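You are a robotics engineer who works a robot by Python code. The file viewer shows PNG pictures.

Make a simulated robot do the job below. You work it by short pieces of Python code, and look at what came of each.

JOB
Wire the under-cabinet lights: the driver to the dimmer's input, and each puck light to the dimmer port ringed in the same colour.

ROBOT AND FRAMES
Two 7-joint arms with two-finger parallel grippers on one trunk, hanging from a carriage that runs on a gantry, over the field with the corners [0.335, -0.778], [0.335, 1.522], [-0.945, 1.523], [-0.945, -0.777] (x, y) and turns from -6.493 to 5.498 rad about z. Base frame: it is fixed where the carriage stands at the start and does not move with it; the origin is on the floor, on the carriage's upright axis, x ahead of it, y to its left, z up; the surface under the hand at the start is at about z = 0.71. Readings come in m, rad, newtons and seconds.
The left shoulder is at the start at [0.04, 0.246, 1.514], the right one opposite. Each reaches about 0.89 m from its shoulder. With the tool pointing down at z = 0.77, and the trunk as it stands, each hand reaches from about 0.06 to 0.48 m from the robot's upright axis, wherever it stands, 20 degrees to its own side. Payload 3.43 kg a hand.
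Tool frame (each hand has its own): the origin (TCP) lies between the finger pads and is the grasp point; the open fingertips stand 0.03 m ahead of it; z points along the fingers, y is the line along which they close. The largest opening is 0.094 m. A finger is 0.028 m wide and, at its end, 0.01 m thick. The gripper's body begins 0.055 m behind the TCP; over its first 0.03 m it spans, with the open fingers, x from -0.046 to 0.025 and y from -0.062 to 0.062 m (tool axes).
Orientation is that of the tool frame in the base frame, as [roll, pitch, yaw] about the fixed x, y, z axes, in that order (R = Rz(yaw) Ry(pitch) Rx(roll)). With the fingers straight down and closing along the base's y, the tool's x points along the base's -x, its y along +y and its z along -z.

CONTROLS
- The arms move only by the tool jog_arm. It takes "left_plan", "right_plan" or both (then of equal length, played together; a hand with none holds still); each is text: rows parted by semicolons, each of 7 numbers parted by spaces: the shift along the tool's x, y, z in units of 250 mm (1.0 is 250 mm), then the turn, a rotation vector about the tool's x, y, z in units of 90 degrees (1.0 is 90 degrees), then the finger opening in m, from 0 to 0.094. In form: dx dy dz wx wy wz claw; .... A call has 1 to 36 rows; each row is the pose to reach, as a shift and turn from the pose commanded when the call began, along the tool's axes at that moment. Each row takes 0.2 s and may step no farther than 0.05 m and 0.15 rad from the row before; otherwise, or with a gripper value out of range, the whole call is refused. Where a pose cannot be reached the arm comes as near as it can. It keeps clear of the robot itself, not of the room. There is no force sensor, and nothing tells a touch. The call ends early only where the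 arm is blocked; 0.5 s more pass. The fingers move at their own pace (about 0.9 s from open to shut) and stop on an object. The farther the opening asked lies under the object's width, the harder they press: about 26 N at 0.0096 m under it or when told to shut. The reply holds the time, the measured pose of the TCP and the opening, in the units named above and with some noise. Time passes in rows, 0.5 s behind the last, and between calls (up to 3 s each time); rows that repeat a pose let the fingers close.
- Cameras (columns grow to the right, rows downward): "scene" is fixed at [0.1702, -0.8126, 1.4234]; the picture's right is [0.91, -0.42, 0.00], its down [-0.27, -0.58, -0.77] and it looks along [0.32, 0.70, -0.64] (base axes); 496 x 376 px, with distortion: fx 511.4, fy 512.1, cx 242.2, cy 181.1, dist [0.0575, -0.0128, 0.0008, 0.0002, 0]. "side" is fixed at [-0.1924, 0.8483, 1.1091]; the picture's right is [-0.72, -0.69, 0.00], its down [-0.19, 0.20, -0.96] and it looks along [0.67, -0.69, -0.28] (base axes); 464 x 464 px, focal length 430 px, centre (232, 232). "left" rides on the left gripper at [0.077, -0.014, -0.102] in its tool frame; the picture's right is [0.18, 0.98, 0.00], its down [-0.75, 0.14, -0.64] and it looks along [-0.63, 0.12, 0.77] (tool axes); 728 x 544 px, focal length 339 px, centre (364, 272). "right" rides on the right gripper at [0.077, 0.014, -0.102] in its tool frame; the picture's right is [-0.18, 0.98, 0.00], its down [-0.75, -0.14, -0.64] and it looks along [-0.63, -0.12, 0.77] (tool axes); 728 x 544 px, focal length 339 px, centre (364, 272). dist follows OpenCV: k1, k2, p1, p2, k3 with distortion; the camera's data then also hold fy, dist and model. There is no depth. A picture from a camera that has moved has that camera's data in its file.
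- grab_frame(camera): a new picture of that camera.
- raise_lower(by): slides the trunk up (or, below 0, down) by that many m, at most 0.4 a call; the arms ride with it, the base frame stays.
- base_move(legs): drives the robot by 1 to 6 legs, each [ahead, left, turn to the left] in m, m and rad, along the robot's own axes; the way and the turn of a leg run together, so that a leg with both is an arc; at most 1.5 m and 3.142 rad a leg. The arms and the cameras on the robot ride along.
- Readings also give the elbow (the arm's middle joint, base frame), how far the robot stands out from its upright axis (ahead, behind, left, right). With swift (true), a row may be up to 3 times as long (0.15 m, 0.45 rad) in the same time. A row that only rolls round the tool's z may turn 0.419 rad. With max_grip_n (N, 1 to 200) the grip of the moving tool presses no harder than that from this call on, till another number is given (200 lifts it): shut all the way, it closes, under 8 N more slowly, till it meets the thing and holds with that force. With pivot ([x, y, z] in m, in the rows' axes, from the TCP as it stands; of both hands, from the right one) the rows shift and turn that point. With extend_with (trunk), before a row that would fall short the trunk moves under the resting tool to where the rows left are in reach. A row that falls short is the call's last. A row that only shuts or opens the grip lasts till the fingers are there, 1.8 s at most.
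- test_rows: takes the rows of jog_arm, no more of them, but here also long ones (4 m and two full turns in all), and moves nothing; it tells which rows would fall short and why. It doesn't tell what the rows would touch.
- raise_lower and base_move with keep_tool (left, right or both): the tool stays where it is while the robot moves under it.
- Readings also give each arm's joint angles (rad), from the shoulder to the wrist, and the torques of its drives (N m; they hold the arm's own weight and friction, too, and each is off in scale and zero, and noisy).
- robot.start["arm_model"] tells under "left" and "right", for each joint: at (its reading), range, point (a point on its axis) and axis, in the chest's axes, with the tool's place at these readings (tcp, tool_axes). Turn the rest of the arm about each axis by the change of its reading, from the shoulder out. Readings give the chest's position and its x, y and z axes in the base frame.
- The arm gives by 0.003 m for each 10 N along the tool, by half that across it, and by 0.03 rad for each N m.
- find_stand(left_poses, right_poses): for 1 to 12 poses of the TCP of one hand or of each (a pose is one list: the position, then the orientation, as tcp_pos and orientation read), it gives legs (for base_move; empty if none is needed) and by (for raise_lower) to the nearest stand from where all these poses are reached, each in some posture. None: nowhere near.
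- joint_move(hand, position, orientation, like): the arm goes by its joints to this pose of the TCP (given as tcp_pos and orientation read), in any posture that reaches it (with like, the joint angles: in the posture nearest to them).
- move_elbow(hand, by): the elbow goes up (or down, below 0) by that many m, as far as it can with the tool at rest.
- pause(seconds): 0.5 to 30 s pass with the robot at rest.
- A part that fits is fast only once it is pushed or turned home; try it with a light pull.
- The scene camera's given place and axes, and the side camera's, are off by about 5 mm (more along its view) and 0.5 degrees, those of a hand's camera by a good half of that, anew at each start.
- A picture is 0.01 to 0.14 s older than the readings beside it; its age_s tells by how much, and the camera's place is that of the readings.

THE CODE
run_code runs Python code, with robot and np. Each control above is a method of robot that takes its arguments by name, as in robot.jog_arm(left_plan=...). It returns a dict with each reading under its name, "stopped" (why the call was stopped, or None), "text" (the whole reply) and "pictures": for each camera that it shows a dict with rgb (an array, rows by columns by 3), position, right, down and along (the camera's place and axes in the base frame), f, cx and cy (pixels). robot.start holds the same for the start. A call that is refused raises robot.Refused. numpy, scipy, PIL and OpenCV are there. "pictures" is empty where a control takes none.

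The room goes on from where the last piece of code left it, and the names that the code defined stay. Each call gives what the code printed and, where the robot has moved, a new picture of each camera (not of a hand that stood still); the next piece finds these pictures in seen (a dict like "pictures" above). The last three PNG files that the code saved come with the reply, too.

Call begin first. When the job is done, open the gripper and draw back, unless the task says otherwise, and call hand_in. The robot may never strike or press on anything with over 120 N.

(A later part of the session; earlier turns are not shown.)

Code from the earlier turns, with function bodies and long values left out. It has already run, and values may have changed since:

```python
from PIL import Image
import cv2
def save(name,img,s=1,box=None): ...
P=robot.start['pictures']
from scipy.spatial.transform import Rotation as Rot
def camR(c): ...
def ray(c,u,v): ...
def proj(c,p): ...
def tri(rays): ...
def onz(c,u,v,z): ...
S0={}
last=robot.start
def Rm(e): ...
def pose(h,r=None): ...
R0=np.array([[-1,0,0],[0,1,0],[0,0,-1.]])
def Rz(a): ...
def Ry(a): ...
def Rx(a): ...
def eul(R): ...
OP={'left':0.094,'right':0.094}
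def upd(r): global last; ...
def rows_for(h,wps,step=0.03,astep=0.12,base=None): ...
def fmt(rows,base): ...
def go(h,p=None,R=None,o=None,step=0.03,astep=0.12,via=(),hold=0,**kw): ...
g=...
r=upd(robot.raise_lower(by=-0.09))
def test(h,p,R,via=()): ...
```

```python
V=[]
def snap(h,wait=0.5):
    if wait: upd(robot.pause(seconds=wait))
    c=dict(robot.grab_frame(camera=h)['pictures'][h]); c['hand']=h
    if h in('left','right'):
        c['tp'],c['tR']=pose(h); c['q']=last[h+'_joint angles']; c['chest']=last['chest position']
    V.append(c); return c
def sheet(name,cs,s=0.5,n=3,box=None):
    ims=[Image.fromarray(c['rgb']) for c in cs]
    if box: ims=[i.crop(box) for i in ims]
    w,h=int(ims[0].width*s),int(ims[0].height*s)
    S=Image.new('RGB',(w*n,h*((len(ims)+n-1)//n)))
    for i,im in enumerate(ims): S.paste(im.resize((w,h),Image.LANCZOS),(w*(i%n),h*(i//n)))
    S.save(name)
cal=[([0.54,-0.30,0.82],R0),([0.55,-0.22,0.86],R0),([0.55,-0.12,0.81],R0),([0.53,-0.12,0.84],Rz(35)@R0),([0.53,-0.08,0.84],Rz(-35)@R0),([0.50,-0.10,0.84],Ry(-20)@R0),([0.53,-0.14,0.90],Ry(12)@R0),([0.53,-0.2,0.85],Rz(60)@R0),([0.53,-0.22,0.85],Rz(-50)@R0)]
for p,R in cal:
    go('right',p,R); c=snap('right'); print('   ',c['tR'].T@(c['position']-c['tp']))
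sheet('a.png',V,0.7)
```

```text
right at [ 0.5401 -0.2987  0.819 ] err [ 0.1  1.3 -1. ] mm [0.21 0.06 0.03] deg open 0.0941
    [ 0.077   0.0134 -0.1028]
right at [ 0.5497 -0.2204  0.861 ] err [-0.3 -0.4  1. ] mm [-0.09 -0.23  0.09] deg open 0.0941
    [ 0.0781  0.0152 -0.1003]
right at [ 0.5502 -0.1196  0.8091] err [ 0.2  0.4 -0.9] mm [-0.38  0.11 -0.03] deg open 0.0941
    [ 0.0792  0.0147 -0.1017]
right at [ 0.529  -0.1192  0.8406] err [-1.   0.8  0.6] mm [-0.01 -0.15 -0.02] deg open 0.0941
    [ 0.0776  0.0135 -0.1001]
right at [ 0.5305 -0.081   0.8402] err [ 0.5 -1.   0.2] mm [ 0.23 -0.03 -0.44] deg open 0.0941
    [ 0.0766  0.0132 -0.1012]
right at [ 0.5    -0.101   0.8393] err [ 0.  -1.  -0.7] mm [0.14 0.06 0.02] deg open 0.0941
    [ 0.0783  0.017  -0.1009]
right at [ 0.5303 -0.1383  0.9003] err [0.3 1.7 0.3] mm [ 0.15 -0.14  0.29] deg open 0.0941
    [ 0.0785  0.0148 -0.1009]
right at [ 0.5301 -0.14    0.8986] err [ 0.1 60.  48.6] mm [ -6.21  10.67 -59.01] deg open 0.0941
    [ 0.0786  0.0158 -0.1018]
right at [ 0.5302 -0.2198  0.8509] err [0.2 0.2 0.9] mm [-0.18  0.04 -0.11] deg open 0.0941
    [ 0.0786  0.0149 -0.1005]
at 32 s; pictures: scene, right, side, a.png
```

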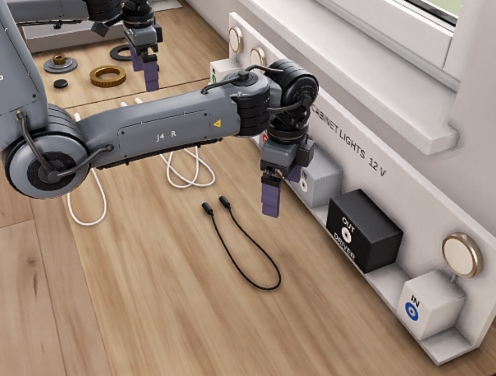

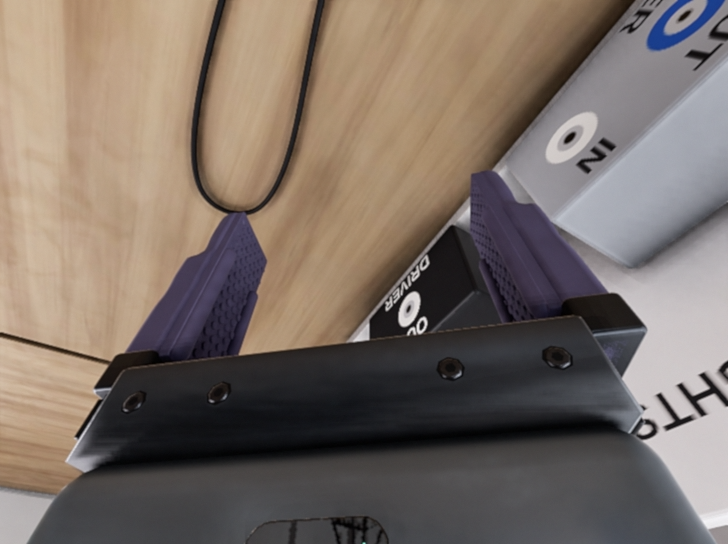

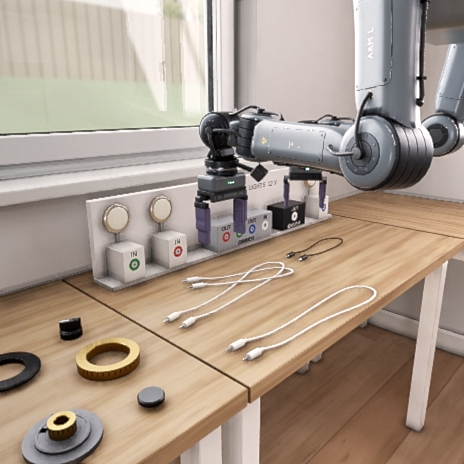

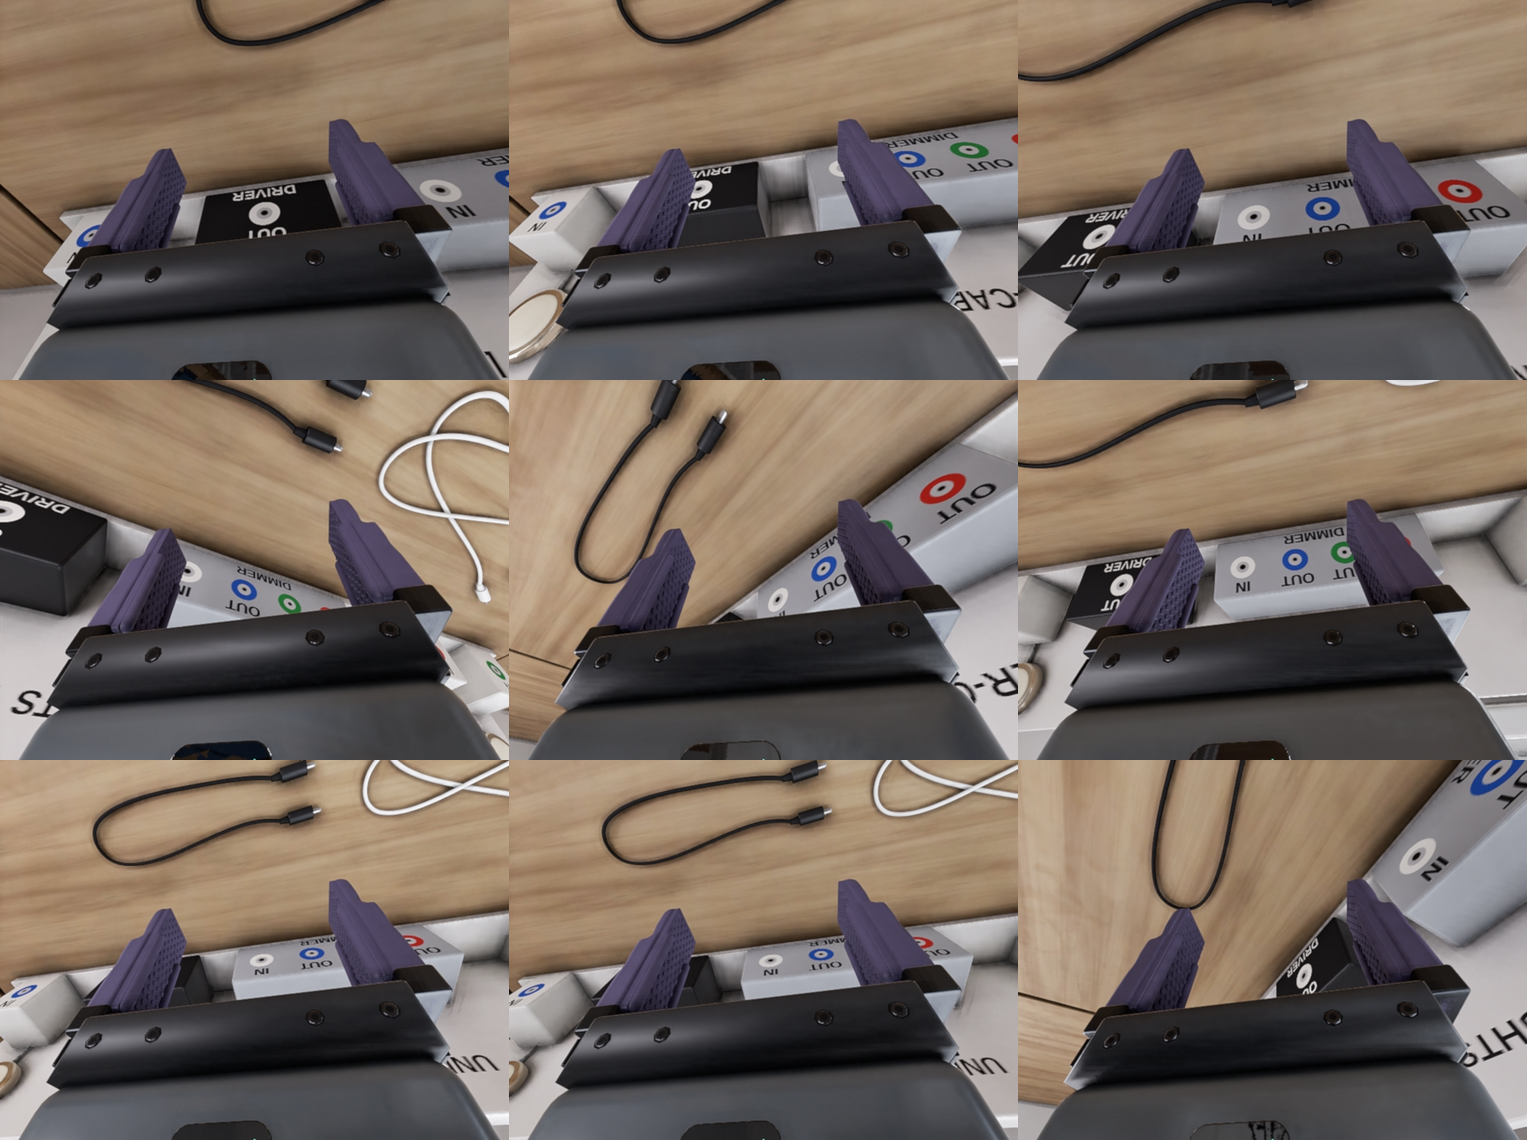

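```python
def projN(c,Pw):
    q=(Pw-c['position'])@camR(c); return np.stack([c['f']*q[...,0]/q[...,2]+c['cx'],c['f']*q[...,1]/q[...,2]+c['cy']],-1)
def rect(c,cen,ax1,ax2,half=0.02,res=0.0002,half2=None):
    g=np.arange(-half,half+1e-9,res); g2=g if half2 is None else np.arange(-half2,half2+1e-9,res); A,B=np.meshgrid(g,g2)
    Pw=np.array(cen)+A[...,None]*np.array(ax1)+B[...,None]*np.array(ax2)
    uv=projN(c,Pw).astype(np.float32)
    return cv2.remap(c['rgb'],uv[...,0]-0.5,uv[...,1]-0.5,cv2.INTER_CUBIC)
from PIL import ImageDraw
def tiles(name,ts,n=8):
    w,h=ts[0][1].shape[1],ts[0][1].shape[0]
    S=Image.new('RGB',(w*n,h*((len(ts)+n-1)//n)));D=ImageDraw.Draw(S)
    for i,(t,im) in enumerate(ts):
        S.paste(Image.fromarray(im),(w*(i%n),h*(i//n))); D.text((w*(i%n)+2,h*(i//n)+2),t,fill=(255,255,0))
    S.save(name)
ts=[]
for i,c in enumerate(V):
    for k,p in S0.items():
        u=proj(c,p)
        if 15<u[0]<713 and 10<u[1]<345: ts.append((f'{i} {k}',rect(c,p,[0,-1,0],[0,0,-1])))
tiles('a.png',ts)
def upd(r):
    global last
    if 'left_tcp_pos' in r: last=r
    if r.get('stopped'): print('STOPPED:',r['stopped'])
    for l in r['text'].split('\n'):
        if any(w in l for w in('reach','block','short','bump')): print('NOTE:',l); r['bad']=True
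    return r
```

```text
at 32 s; pictures: a.png
```

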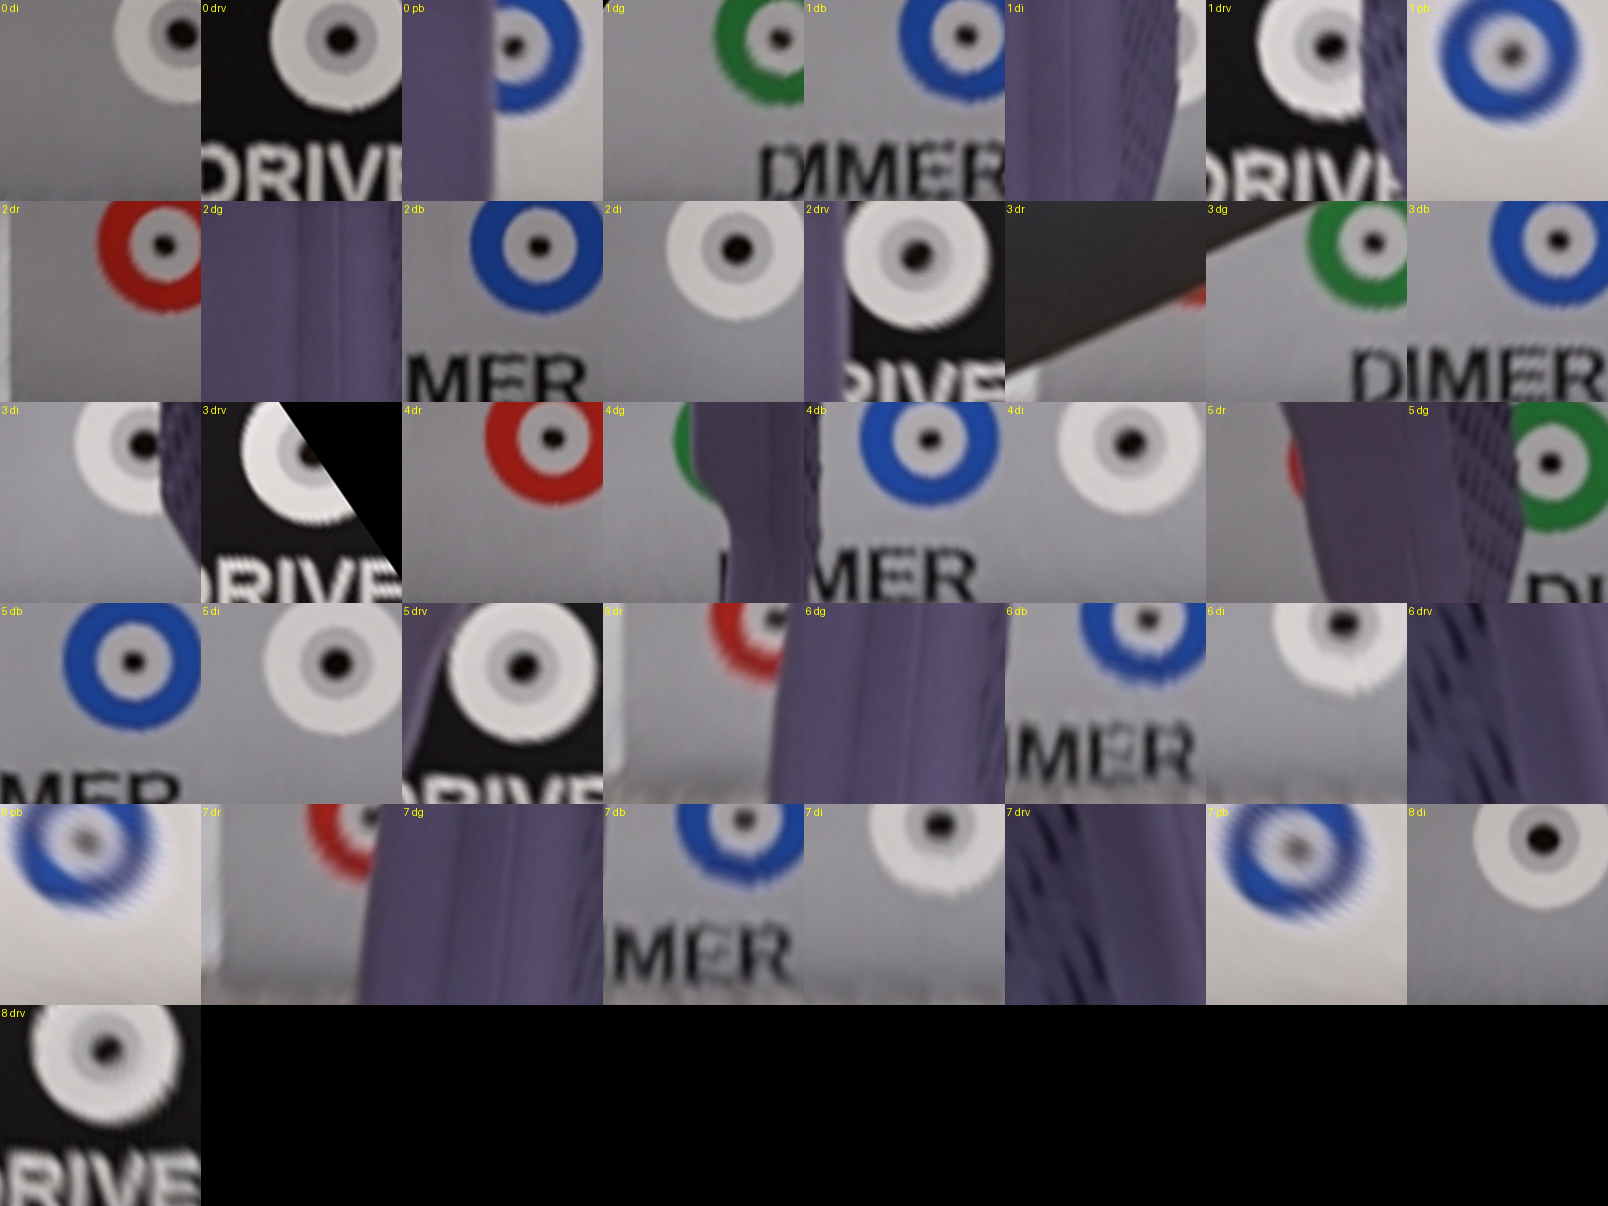

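```python
from scipy.optimize import least_squares
def findhole(c,p,half=0.028):
    res=0.0002; im=rect(c,p,[0,-1,0],[0,0,-1],half,res).astype(np.float32); g=im.min(2)*0.5+im.mean(2)*0.5
    yy,xx=np.mgrid[-32:33,-32:33]; rr=np.hypot(xx,yy)
    inner=cv2.filter2D(g,-1,((rr<7)/(rr<7).sum()).astype(np.float32))
    ring=((rr>21)&(rr<28)).astype(np.uint8)
    omin=cv2.erode(g,ring)
    sc_=omin-inner; sc_[:33]=0;sc_[-33:]=0;sc_[:,:33]=0;sc_[:,-33:]=0
    y,x=np.unravel_index(sc_.argmax(),sc_.shape)
    if sc_[y,x]<25: return None
    pt=g[y-32:y+33,x-32:x+33]; bg=np.median(pt[ring>0]); mn=pt[rr<8].min()
    w=np.clip((bg-0.3*(bg-mn))-pt,0,None)*(rr<24)
    x=x+(w*xx).sum()/w.sum(); y=y+(w*yy).sum()/w.sum()
    Pw=np.array(p)+np.array([0,-(x*res-half),-(y*res-half)])
    return projN(c,Pw),Pw,sc_.max()
OBS=[]
def collect(idx,Sx):
    ts=[]
    for i in idx:
        c=V[i]
        for k,p in Sx.items():
            q=camR(c).T@(p-c['position'])
            if q[2]<0.03: continue
            u=proj(c,p)
            if 15<u[0]<713 and 10<u[1]<345:
                f=findhole(c,p)
                if f: OBS.append((i,k,f[0])); ts.append((f'{i} {k} {f[2]:.0f}',rect(c,f[1],[0,-1,0],[0,0,-1],0.016)))
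    tiles('a.png',ts,10)
collect(range(len(V)),S0)
def ba(obs,mode,hands=('right',),prior=True,verbose=True):
    keys=sorted({k for _,k,_ in obs})
    def cam(c,x):
        j=hands.index(c['hand'])*6; d=x[j:j+6]
        if mode=='cam':
            Rc=camR(c); return dict(c,position=c['position']+Rc@d[:3],**dict(zip(('right','down','along'),(Rc@Rot.from_rotvec(d[3:]).as_matrix()).T)))
        Rc=c['tR']@MR[c['hand']]; return dict(c,position=c['tp']+c['tR']@MP[c['hand']]+Rc@d[:3],**dict(zip(('right','down','along'),(Rc@Rot.from_rotvec(d[3:]).as_matrix()).T)))
    n=6*len(hands)
    def f(x):
        o=[]
        for i,k,u in obs: o+=list(projN(cam(V[i],x),x[n+3*keys.index(k):][:3])-u)
        for j in range(len(hands)): o+=list(x[6*j:6*j+3]/0.004*0.5)+list(x[6*j+3:6*j+6]/0.006*0.5)
        return np.array(o)
    x0=np.r_[np.zeros(n),np.concatenate([S0[k] for k in keys])]
    s=least_squares(f,x0,loss='soft_l1',x_scale=0.001)
    res=s.fun[:2*len(obs)].reshape(-1,2)
    cov=np.linalg.inv(s.jac.T@s.jac)*np.mean(res**2); sd_=np.sqrt(np.diag(cov))
    print(mode,'rms',np.sqrt(np.mean(res**2)),'d mm/mrad',s.x[:n]*1000,'sd',sd_[:n]*1000)
    Sx={k:s.x[n+3*j:][:3] for j,k in enumerate(keys)}
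    for j,k in enumerate(keys): print('  ',k,Sx[k],np.round(sd_[n+3*j:][:3]*1000,2))
    if verbose:
        for i in sorted({o[0] for o in obs}): print('   view',i,[(o[1],np.round(r_,1).tolist()) for o,r_ in zip(obs,res) if o[0]==i])
    return s.x[:n],Sx
MP={'right':np.array([0.078,0.0147,-0.101]),'left':np.array([0.078,-0.014,-0.102])}
MR={h:Rot.from_matrix(pose(h,robot.start)[1].T@camR(P[h])).as_matrix() for h in MP}
ba(OBS,'cam');ba(OBS,'tcp')
```

```text
cam rms 0.7608003027624267 d mm/mrad [ 1.4851 -0.1855  0.8247 -0.1958  0.4528 -5.7937] sd [0.9581 1.4021 1.0076 4.0989 3.2197 2.8774]
   db [ 0.6204 -0.0886  0.7633] [0.81 0.82 1.31]
   dg [ 0.6208 -0.0336  0.7622] [1.38 1.11 1.54]
   di [ 0.6215 -0.1494  0.7626] [0.64 0.77 1.32]
   dr [0.6185 0.0198 0.7654] [0.94 0.9  1.8 ]
   drv [ 0.6211 -0.3038  0.7636] [0.89 0.89 1.45]
   pb [ 0.6223 -0.4854  0.7634] [2.36 3.06 2.75]
   view 0 [('di', [1.0, -1.6]), ('drv', [0.4, -1.7]), ('pb', [0.3, -1.6])]
   view 1 [('dg', [0.4, 0.9]), ('db', [0.9, 0.9]), ('drv', [-0.3, 0.8]), ('pb', [0.2, 0.8])]
   view 2 [('dr', [-0.1, 1.0]), ('db', [-0.8, 0.2]), ('di', [-0.1, 0.3]), ('drv', [0.2, 0.1])]
   view 3 [('dg', [0.2, -0.3]), ('db', [0.2, 0.1]), ('di', [-0.1, 0.4])]
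   view 4 [('dr', [-0.3, -0.8]), ('db', [0.9, -1.5]), ('di', [1.8, -1.5])]
   view 5 [('dg', [-0.7, -0.6]), ('db', [-0.4, 0.0]), ('di', [0.1, -0.2]), ('drv', [0.4, -0.2])]
   view 6 [('db', [-0.3, -0.3]), ('di', [-0.2, 0.1]), ('pb', [-0.1, -0.3])]
   view 7 [('db', [-0.9, -0.4]), ('di', [-0.6, 0.2]), ('pb', [-0.6, 0.6])]
   view 8 [('di', [-0.3, 1.8]), ('drv', [-0.5, 1.3])]
tcp rms 0.8487335924542229 d mm/mrad [-0.5017 -2.5571  3.8256  1.9978  8.0943  2.7505] sd [0.968  1.7457 1.3336 4.4994 3.6228 2.4623]
   db [ 0.6203 -0.0884  0.7593] [0.83 0.73 1.79]
   dg [ 0.6175 -0.036   0.7625] [1.78 1.35 1.91]
   di [ 0.6199 -0.1493  0.7595] [0.57 0.62 1.71]
   dr [0.6232 0.0237 0.7558] [1.04 0.87 2.11]
   drv [ 0.62   -0.303   0.7592] [1.04 0.8  1.91]
   pb [ 0.6196 -0.4817  0.7583] [2.38 3.07 2.99]
   view 0 [('di', [-0.2, 0.1]), ('drv', [-0.3, 0.9]), ('pb', [-0.3, 0.8])]
   view 1 [('dg', [-0.4, -1.8]), ('db', [-0.6, -1.1]), ('drv', [0.2, -1.1]), ('pb', [0.4, -1.7])]
   view 2 [('dr', [0.0, -0.5]), ('db', [0.5, 0.2]), ('di', [-0.0, -0.1]), ('drv', [-1.6, -0.2])]
   view 3 [('dg', [-0.6, 0.4]), ('db', [-0.3, 0.6]), ('di', [-0.1, 0.5])]
   view 4 [('dr', [0.2, 0.4]), ('db', [-0.6, 1.5]), ('di', [-0.5, 1.4])]
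   view 5 [('dg', [1.1, 0.7]), ('db', [2.8, -0.9]), ('di', [2.4, -0.7]), ('drv', [1.4, -0.4])]
   view 6 [('db', [-0.8, -0.2]), ('di', [-0.7, -0.4]), ('pb', [-0.3, -0.2])]
   view 7 [('db', [0.7, 0.2]), ('di', [0.7, 0.1]), ('pb', [0.3, 0.4])]
   view 8 [('di', [-0.2, -0.2]), ('drv', [0.6, 0.0])]
at 32 s; pictures: a.png
```

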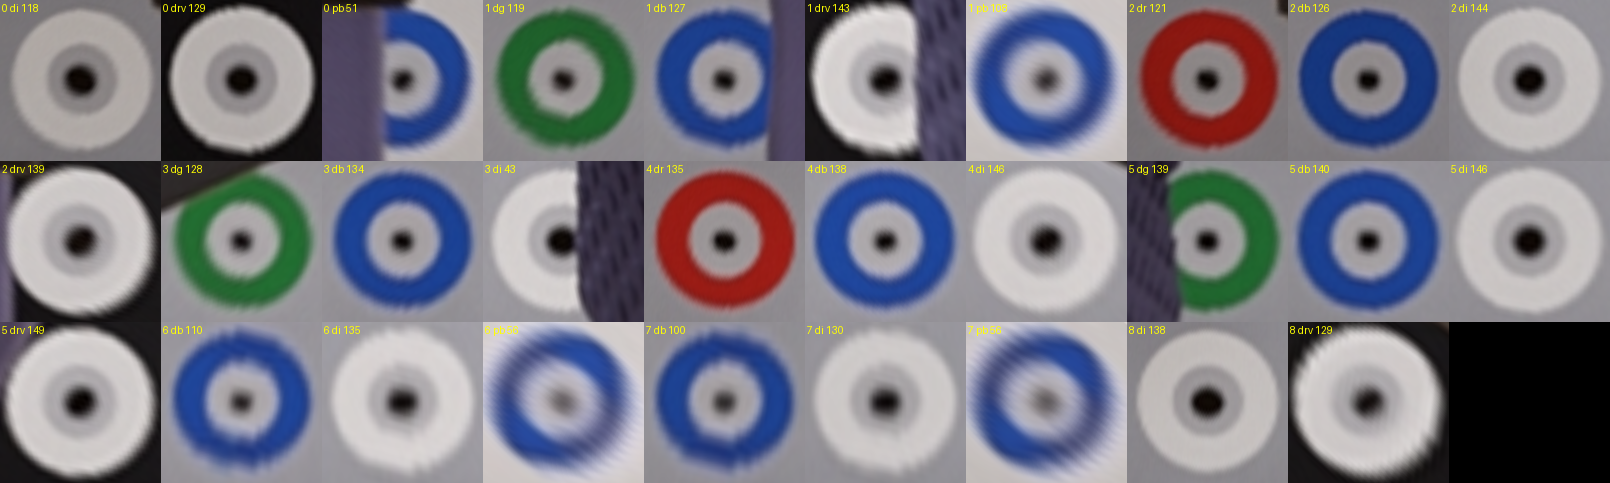

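```python
CMD={h:pose(h) for h in('left','right')}; NC={'left':1,'right':1}
def resync(h=None):
    for a in ([h] if h else ['left','right']): CMD[a]=pose(a); NC[a]=1
class Short(Exception): pass
def go(h,p=None,R=None,o=None,step=0.03,astep=0.12,via=(),hold=0,learn=True,quiet=False,**kw):
    b=CMD[h]
    p=b[0].copy() if p is None else np.array(p,float)
    if R is None:R=b[1]
    if o is None:o=OP[h]
    OP[h]=o
    rows=rows_for(h,[(a,c,o) for a,c in via]+[(p,R,o)],step,astep,base=b); rows+= [rows[-1]]*hold
    big=np.linalg.norm(p-b[0])>0.01
    while rows:
        ch,rows=rows[:36],rows[36:]
        r=upd(robot.jog_arm(**{h+'_plan':fmt(ch,b)},**kw)); b=ch[-1][:2]
        if r.get('stopped') or r.get('bad'):
            resync(h); print(r['text']); raise Short(h)
    pm,Rm_=pose(h); e=pm-p; er=Rot.from_matrix(Rm_@R.T).as_rotvec()
    if not quiet: print(h,'at',pm,'err',np.round(e*1000,1),'mm',np.round(np.degrees(er),2),'deg open',last[h+'_opening'])
    if learn and big:
        NC[h]=min(NC[h]+1,5); a=1/NC[h]
        CMD[h]=(p+a*e,Rot.from_rotvec(a*er).as_matrix()@R)
    else: CMD[h]=(p,R)
    return r
go('right',[0.47,-0.33,0.86],R0)
n0=len(V)
cal=[([0.54,0.27,0.83],R0),([0.55,0.15,0.84],R0),([0.53,0.2,0.84],Rz(40)@R0),([0.53,0.13,0.85],Rz(-40)@R0),([0.54,0.0,0.82],R0),([0.50,-0.02,0.83],Ry(-25)@R0),([0.52,-0.03,0.84],Rz(-50)@Ry(-20)@R0),([0.52,0.04,0.84],Rz(-70)@Ry(-35)@R0)]
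for p,R in cal:
    go('left',p,R); c=snap('left')
sheet('a.png',V[n0:],0.7)
```

```text
right at [ 0.4691 -0.3288  0.8597] err [-0.9  1.2 -0.3] mm [0.32 0.   0.26] deg open 0.0941
left at [0.5394 0.2707 0.8301] err [-0.6  0.7  0.1] mm [-0.15  0.17 -0.03] deg open 0.0938
left at [0.5503 0.1508 0.8406] err [0.3 0.8 0.6] mm [ 0.03  0.06 -0.03] deg open 0.0938
left at [0.5285 0.1997 0.839 ] err [-1.5 -0.3 -1. ] mm [ 0.09 -0.52  0.25] deg open 0.0938
left at [0.5301 0.1309 0.8503] err [0.1 0.9 0.3] mm [ 0.35  0.01 -0.26] deg open 0.0938
left at [ 0.5397 -0.0002  0.8212] err [-0.3 -0.2  1.2] mm [ 0.03 -0.29  0.32] deg open 0.0938
left at [ 0.5004 -0.0201  0.8296] err [ 0.4 -0.1 -0.4] mm [-0.03 -0.15 -0.05] deg open 0.0938
left at [ 0.5184 -0.0309  0.8398] err [-1.6 -0.9 -0.2] mm [-0.19 -0.12 -0.06] deg open 0.0938
left at [0.5189 0.04   0.8403] err [-1.1  0.   0.3] mm [0.11 0.01 0.08] deg open 0.0938
at 52 s; pictures: scene, right, left, side, a.png
```

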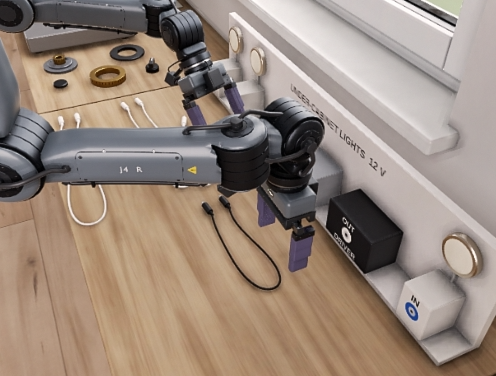

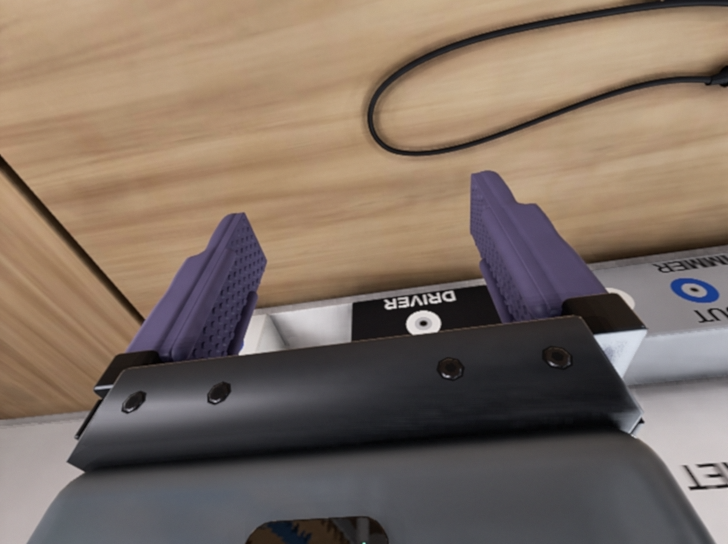

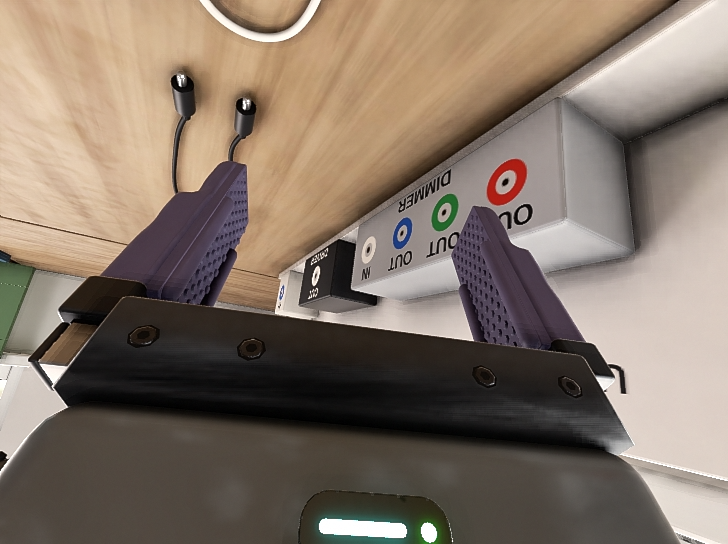

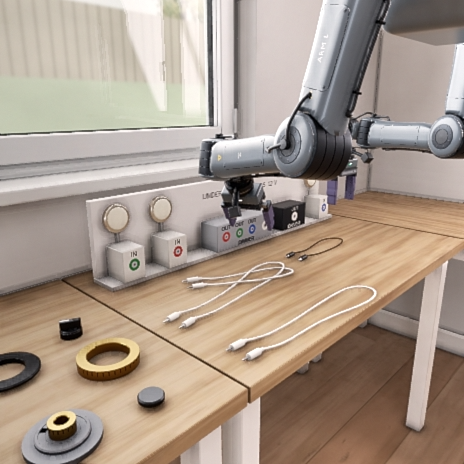

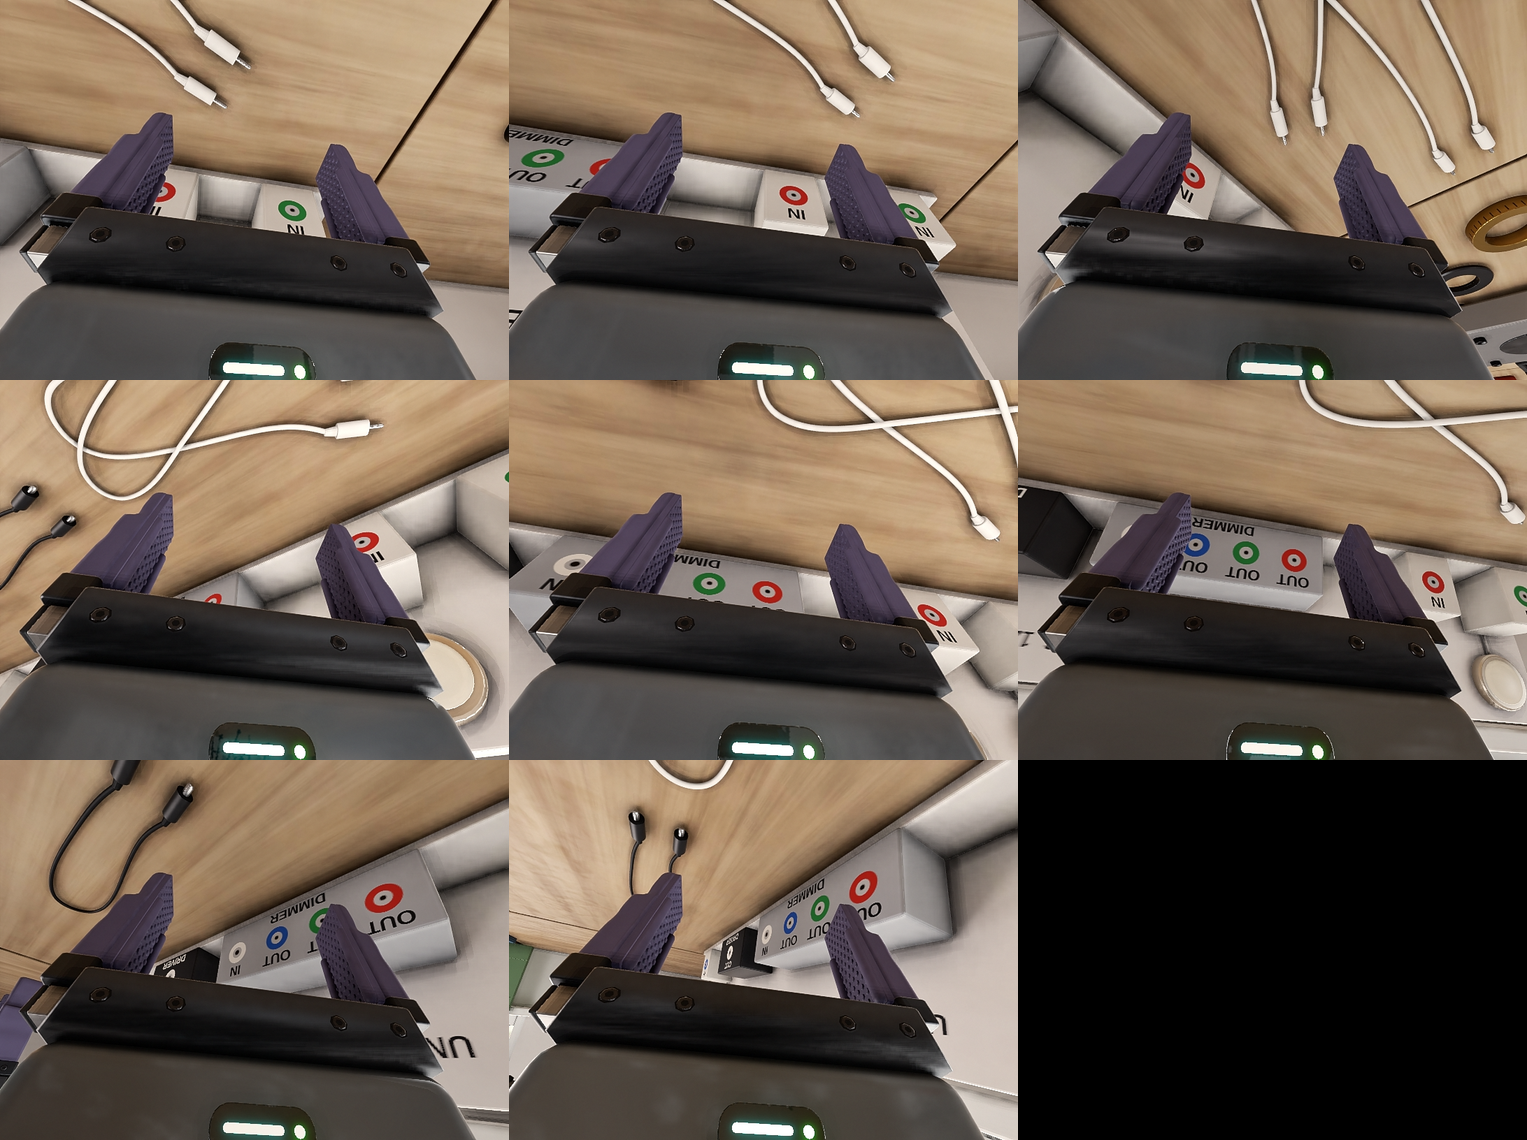

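```python
S1={k:v+np.array([0.006,-0.006,0.002]) for k,v in S0.items()}
collect(range(n0,len(V)),S1)
GP={};GR={}
for h in('left','right'):
    cs=[c for c in V if c['hand']==h]
    a=np.array([c['tR'].T@(c['position']-c['tp']) for c in cs]); rr=Rot.from_matrix([c['tR'].T@camR(c) for c in cs])
    GP[h]=a.mean(0);GR[h]=rr.mean().as_matrix(); print(h,GP[h],a.std(0),(rr.mean().inv()*rr).as_rotvec().std(0))
def toolavg(c):
    h=c['hand']; R2=Rot.from_matrix(camR(c)).as_matrix()@GR[h].T; R=Rot.from_matrix([R2,c['tR']]).mean().as_matrix()
    return 0.5*(c['tp']+c['position']-R@GP[h]),R
def mkcam(c,tp,tR,mp,mR):
    Rc=tR@mR; return dict(c,position=tp+tR@mp,right=Rc[:,0],down=Rc[:,1],along=Rc[:,2],ep=tp,eR=tR)
def ba2(obs):
    keys=list(S1); views=sorted({i for i,_,_ in obs}); hands=['left','right']; T={i:toolavg(V[i]) for i in views}
    def unpack(x):
        M={h:(GP[h]+x[6*j:6*j+3],GR[h]@Rot.from_rotvec(x[6*j+3:6*j+6]).as_matrix()) for j,h in enumerate(hands)}
        Sx={k:x[12+3*j:15+3*j] for j,k in enumerate(keys)}
        d=x[36:].reshape(-1,6)
        C={i:mkcam(V[i],T[i][0]+d[j,:3],Rot.from_rotvec(d[j,3:]).as_matrix()@T[i][1],*M[V[i]['hand']]) for j,i in enumerate(views)}
        return M,Sx,d,C
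    def f(x):
        M,Sx,d,C=unpack(x); o=[]
        for i,k,u in obs: o+=list((projN(C[i],Sx[k])-u)/0.2)
        o+=list((d/np.array([6e-4]*3+[2e-3]*3)).ravel())+list(x[:12]/np.array(([0.003]*3+[0.005]*3)*2))
        A=np.array([Sx[k] for k in keys]); o+=list((A[:,2]-A[:,2].mean())/2e-4)
        o+=list((A[:,0]-np.polyval(np.polyfit(A[:,1],A[:,0],1),A[:,1]))/2e-4)
        return np.array(o)
    x0=np.r_[np.zeros(12),np.concatenate([S1[k] for k in keys]),np.zeros(6*len(views))]
    s=least_squares(f,x0,loss='soft_l1',x_scale=0.001)
    sd_=np.sqrt(np.diag(np.linalg.inv(s.jac.T@s.jac)))
    M,Sx,d,C=unpack(s.x)
    print('px rms',np.sqrt(np.mean(s.fun[:2*len(obs)]**2))*0.2,'pose sd',d.std(0)*1000)
    print(s.x[:12]*1000,sd_[:12]*1000)
    for j,k in enumerate(keys): print(k,Sx[k],np.round(sd_[12+3*j:15+3*j]*1000,2))
    return M,Sx,C
MOUNT,SK,CC=ba2(OBS)
print({h:MOUNT[h][0] for h in MOUNT})
def cam(c): return mkcam(c,*toolavg(c),*MOUNT[c['hand']])
```

```text
left [ 0.0778 -0.0147 -0.1016] [0.0007 0.0006 0.0009] [0.0008 0.0014 0.0009]
right [ 0.078   0.0147 -0.1011] [0.0008 0.0012 0.0008] [0.0016 0.0019 0.0015]
px rms 0.018275782769263952 pose sd [0.2181 0.3387 0.1909 0.489  0.3015 0.4564]
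[-1.9316  3.1287  0.2628  1.3027 -2.5404 -5.093  -0.4039  0.9667  1.9104  0.0588  3.7356 -1.3791] [0.6335 0.692  1.1234 2.1601 1.9462 1.6671 0.6859 0.6618 1.2076 2.6686 1.9441 1.665 ]
pg [0.6216 0.3269 0.7622] [0.82 0.88 1.04]
pr [0.6213 0.1971 0.7622] [0.63 0.66 1.04]
dr [0.6211 0.022  0.7622] [0.48 0.54 1.02]
dg [ 0.621  -0.033   0.7622] [0.46 0.55 1.02]
db [ 0.6208 -0.088   0.7622] [0.46 0.54 1.02]
di [ 0.6208 -0.149   0.7622] [0.5  0.55 1.03]
drv [ 0.6205 -0.3029  0.7622] [0.65 0.74 1.04]
pb [ 0.6203 -0.4825  0.7622] [0.93 1.42 1.04]
{'left': array([ 0.0758, -0.0116, -0.1014]), 'right': array([ 0.0776,  0.0157, -0.0992])}
at 52 s; pictures: a.png
```

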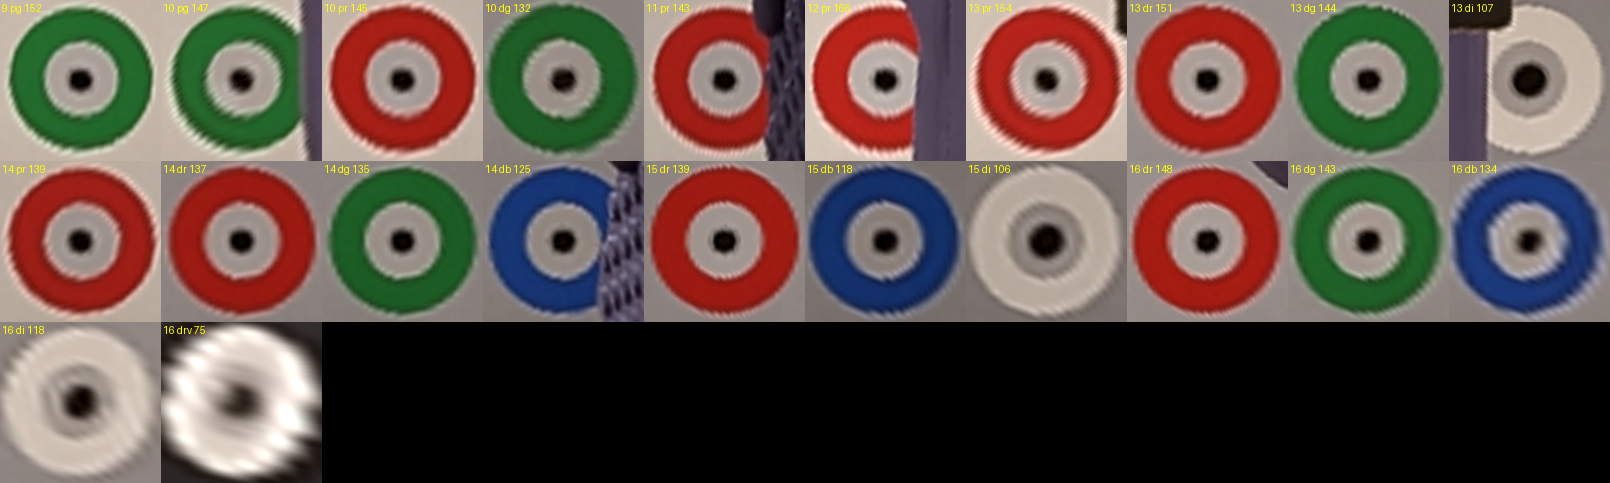

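```python
go('left',[0.47,0.08,0.81],Rz(-90)@Ry(-40)@R0)
go('right',[0.475,-0.10,0.84],Rz(90)@R0,o=0.034)
a1=snap('right')
go('right',[0.475,-0.085,0.785])
a2=snap('right'); b2=snap('left',0)
ts=[]
for c in (V[3],V[4],V[6],a1,a2,b2): ts.append(('',rect(cam(c),[0.455,-0.09,0.719],[0,-1,0],[-1,0,0],0.05,0.0002)))
tiles('a.png',ts,3)
```

```text
left at [0.4695 0.0795 0.8103] err [-0.5 -0.5  0.3] mm [ 0.01  0.07 -0.05] deg open 0.0938
right at [ 0.4751 -0.1012  0.8396] err [ 0.1 -1.2 -0.4] mm [-0.17 -0.21  0.22] deg open 0.0341
right at [ 0.4761 -0.0858  0.7843] err [ 1.1 -0.8 -0.7] mm [-0.23 -0.08 -0.14] deg open 0.0341
at 58 s; pictures: scene, right, left, side, a.png
```

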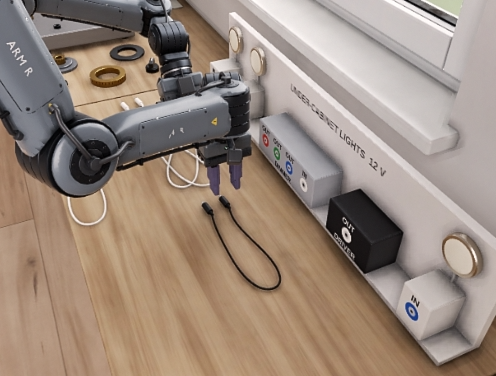

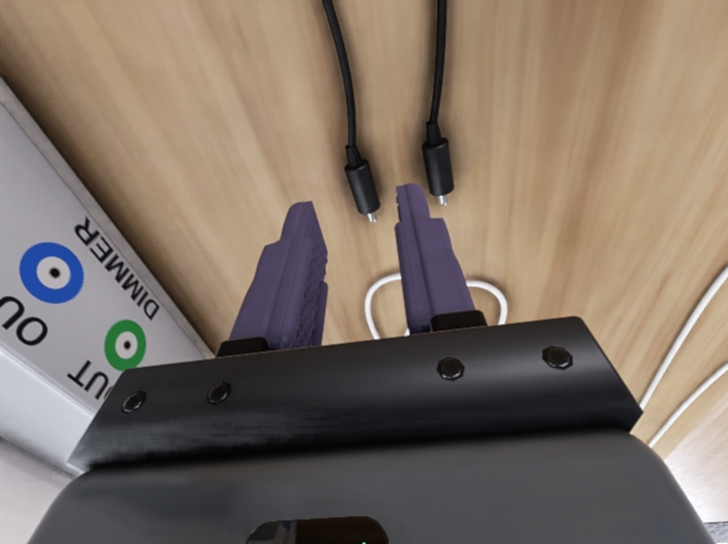

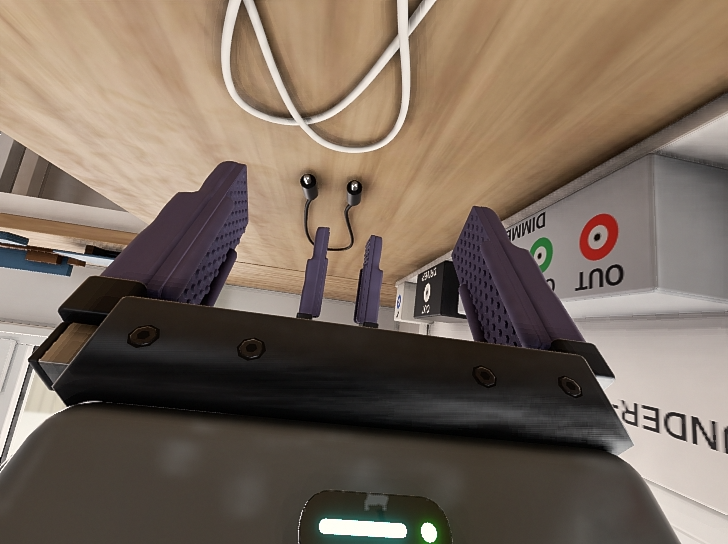

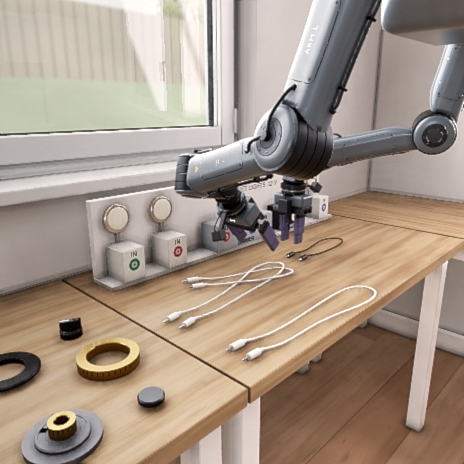

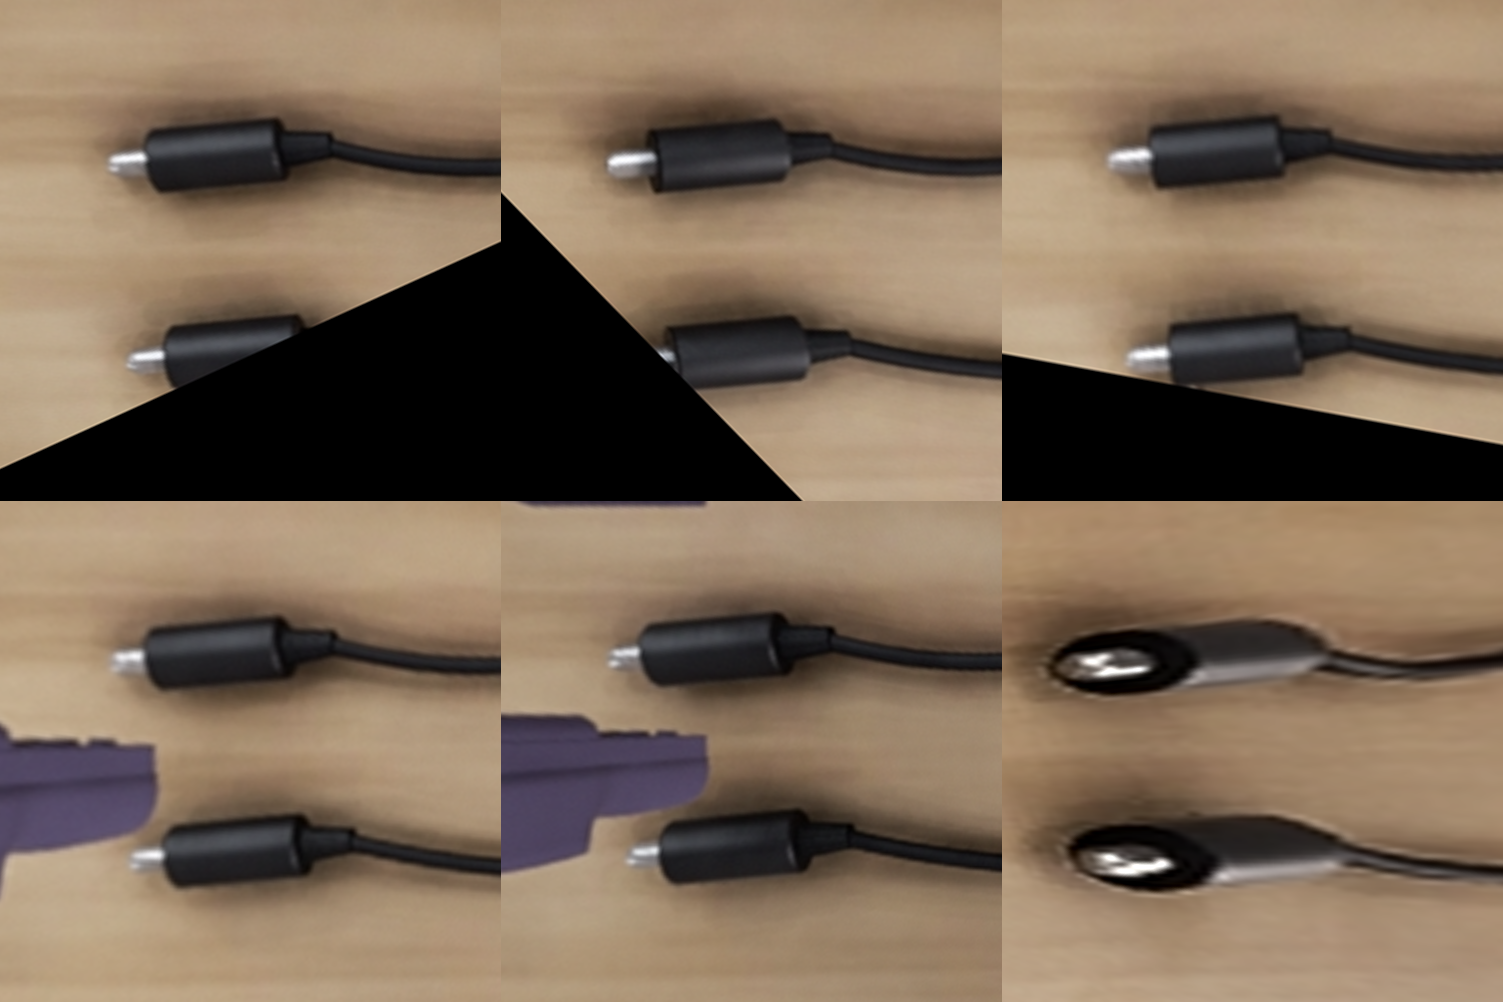

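```python
def dirv(yaw): return np.array([np.cos(np.radians(yaw)),np.sin(np.radians(yaw)),0])
ctr=np.array([0.4739,-0.0832,0.7187]); yaw=94.6
gp=ctr-dirv(yaw)*0.005
go('right',[gp[0],gp[1],0.765],Rz(yaw)@R0)
go('right',[gp[0],gp[1],0.746],step=0.008)
a=snap('right'); b=snap('left',0)
def crop(c,p,w=60,s=6,flip=True):
    u=projN(cam(c),np.array(p,float)); x,y=int(u[0]),int(u[1])
    im=Image.fromarray(c['rgb']).crop((x-w,y-w,x+w,y+w)).resize((2*w*s,2*w*s),Image.BICUBIC)
    return np.array(im.rotate(180) if flip else im)
tiles('a.png',[('right',crop(a,ctr)),('left',crop(b,ctr,40,9))],2)
```

```text
right at [ 0.4757 -0.0873  0.7638] err [ 1.4  0.9 -1.2] mm [-0.16 -0.1  -0.14] deg open 0.0341
right at [ 0.4742 -0.09    0.746 ] err [-0.1 -1.8  0. ] mm [-0.07 -0.08 -0.34] deg open 0.0341
at 60 s; pictures: scene, right, side, a.png
```

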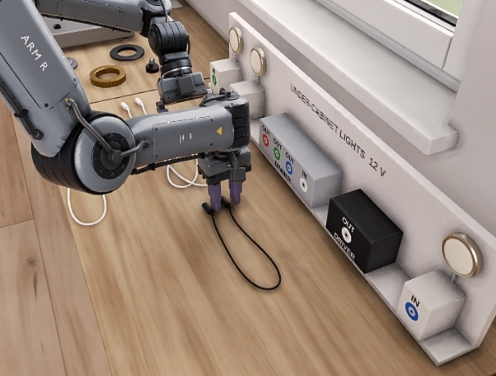

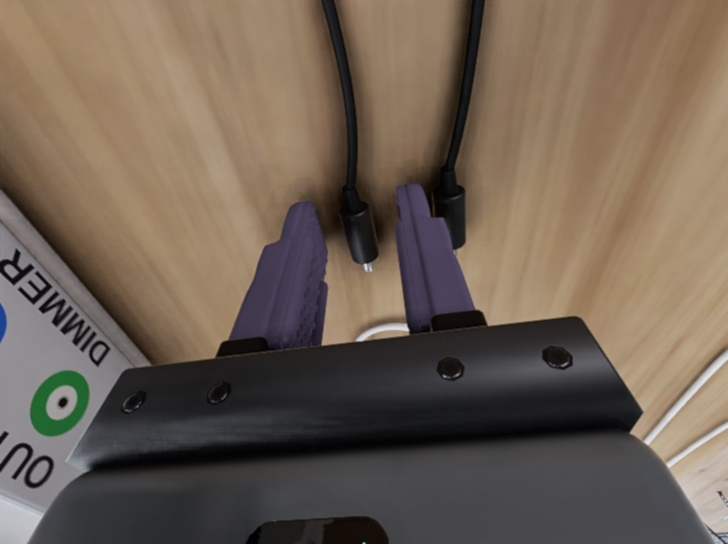

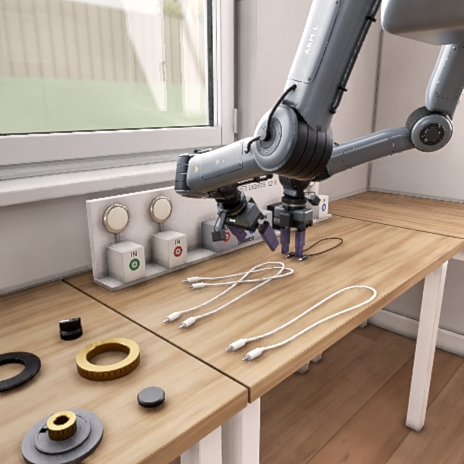

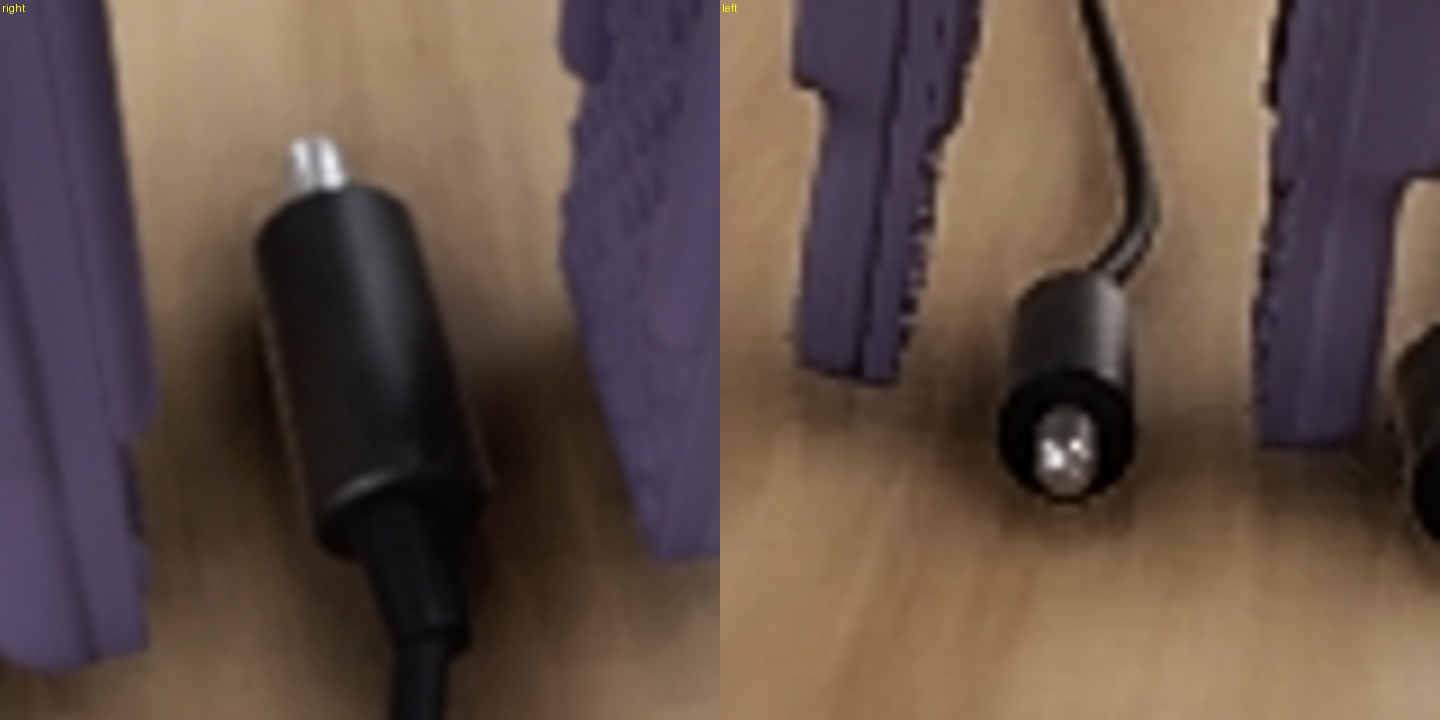

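```python
def uncrop(c,p,x,y,w=60,s=6,flip=True):
    u=projN(cam(c),np.array(p,float)); x0,y0=int(u[0])-w,int(u[1])-w
    if flip: x,y=2*w*s-x,2*w*s-y
    return x0+x/s,y0+y/s
def onplane(c,uv,p0,n):
    o,d=ray(c,*uv); return o+d*((np.array(p0)-o)@n)/(d@n)
tp,tR=CMD['right']; ca=cam(a); cb=cam(b)
print(tp,ca['ep'])
for xy in[(148,648),(650,557)]:
    q=onplane(ca,uncrop(a,ctr,*xy),ca['ep']+ca['eR'][:,2]*0.03,ca['eR'][:,2]); print('R',ca['eR'].T@(q-ca['ep']))
for xy in[(177,385),(537,443)]:
    q=onplane(cb,uncrop(b,ctr,*xy,40,9),tp-tR[:,0]*0.011,tR[:,0]); print('L',q,tR.T@(q-tp))
q=onplane(cb,uncrop(b,ctr,347,435,40,9),ctr+dirv(yaw)*0.0132,tR[:,0]); print('plug face',q)
```

```text
[ 0.4743 -0.0885  0.746 ] [ 0.4739 -0.0888  0.7461]
R [0.0136 0.0176 0.03  ]
R [ 0.0132 -0.0181  0.03  ]
L [ 0.4906 -0.0763  0.7152] [-0.011  -0.0172  0.0308]
L [ 0.455  -0.0791  0.7146] [-0.011   0.0185  0.0313]
plug face [ 0.473 -0.07   0.716]
at 60 s; pictures: none, as the robot has not moved
```

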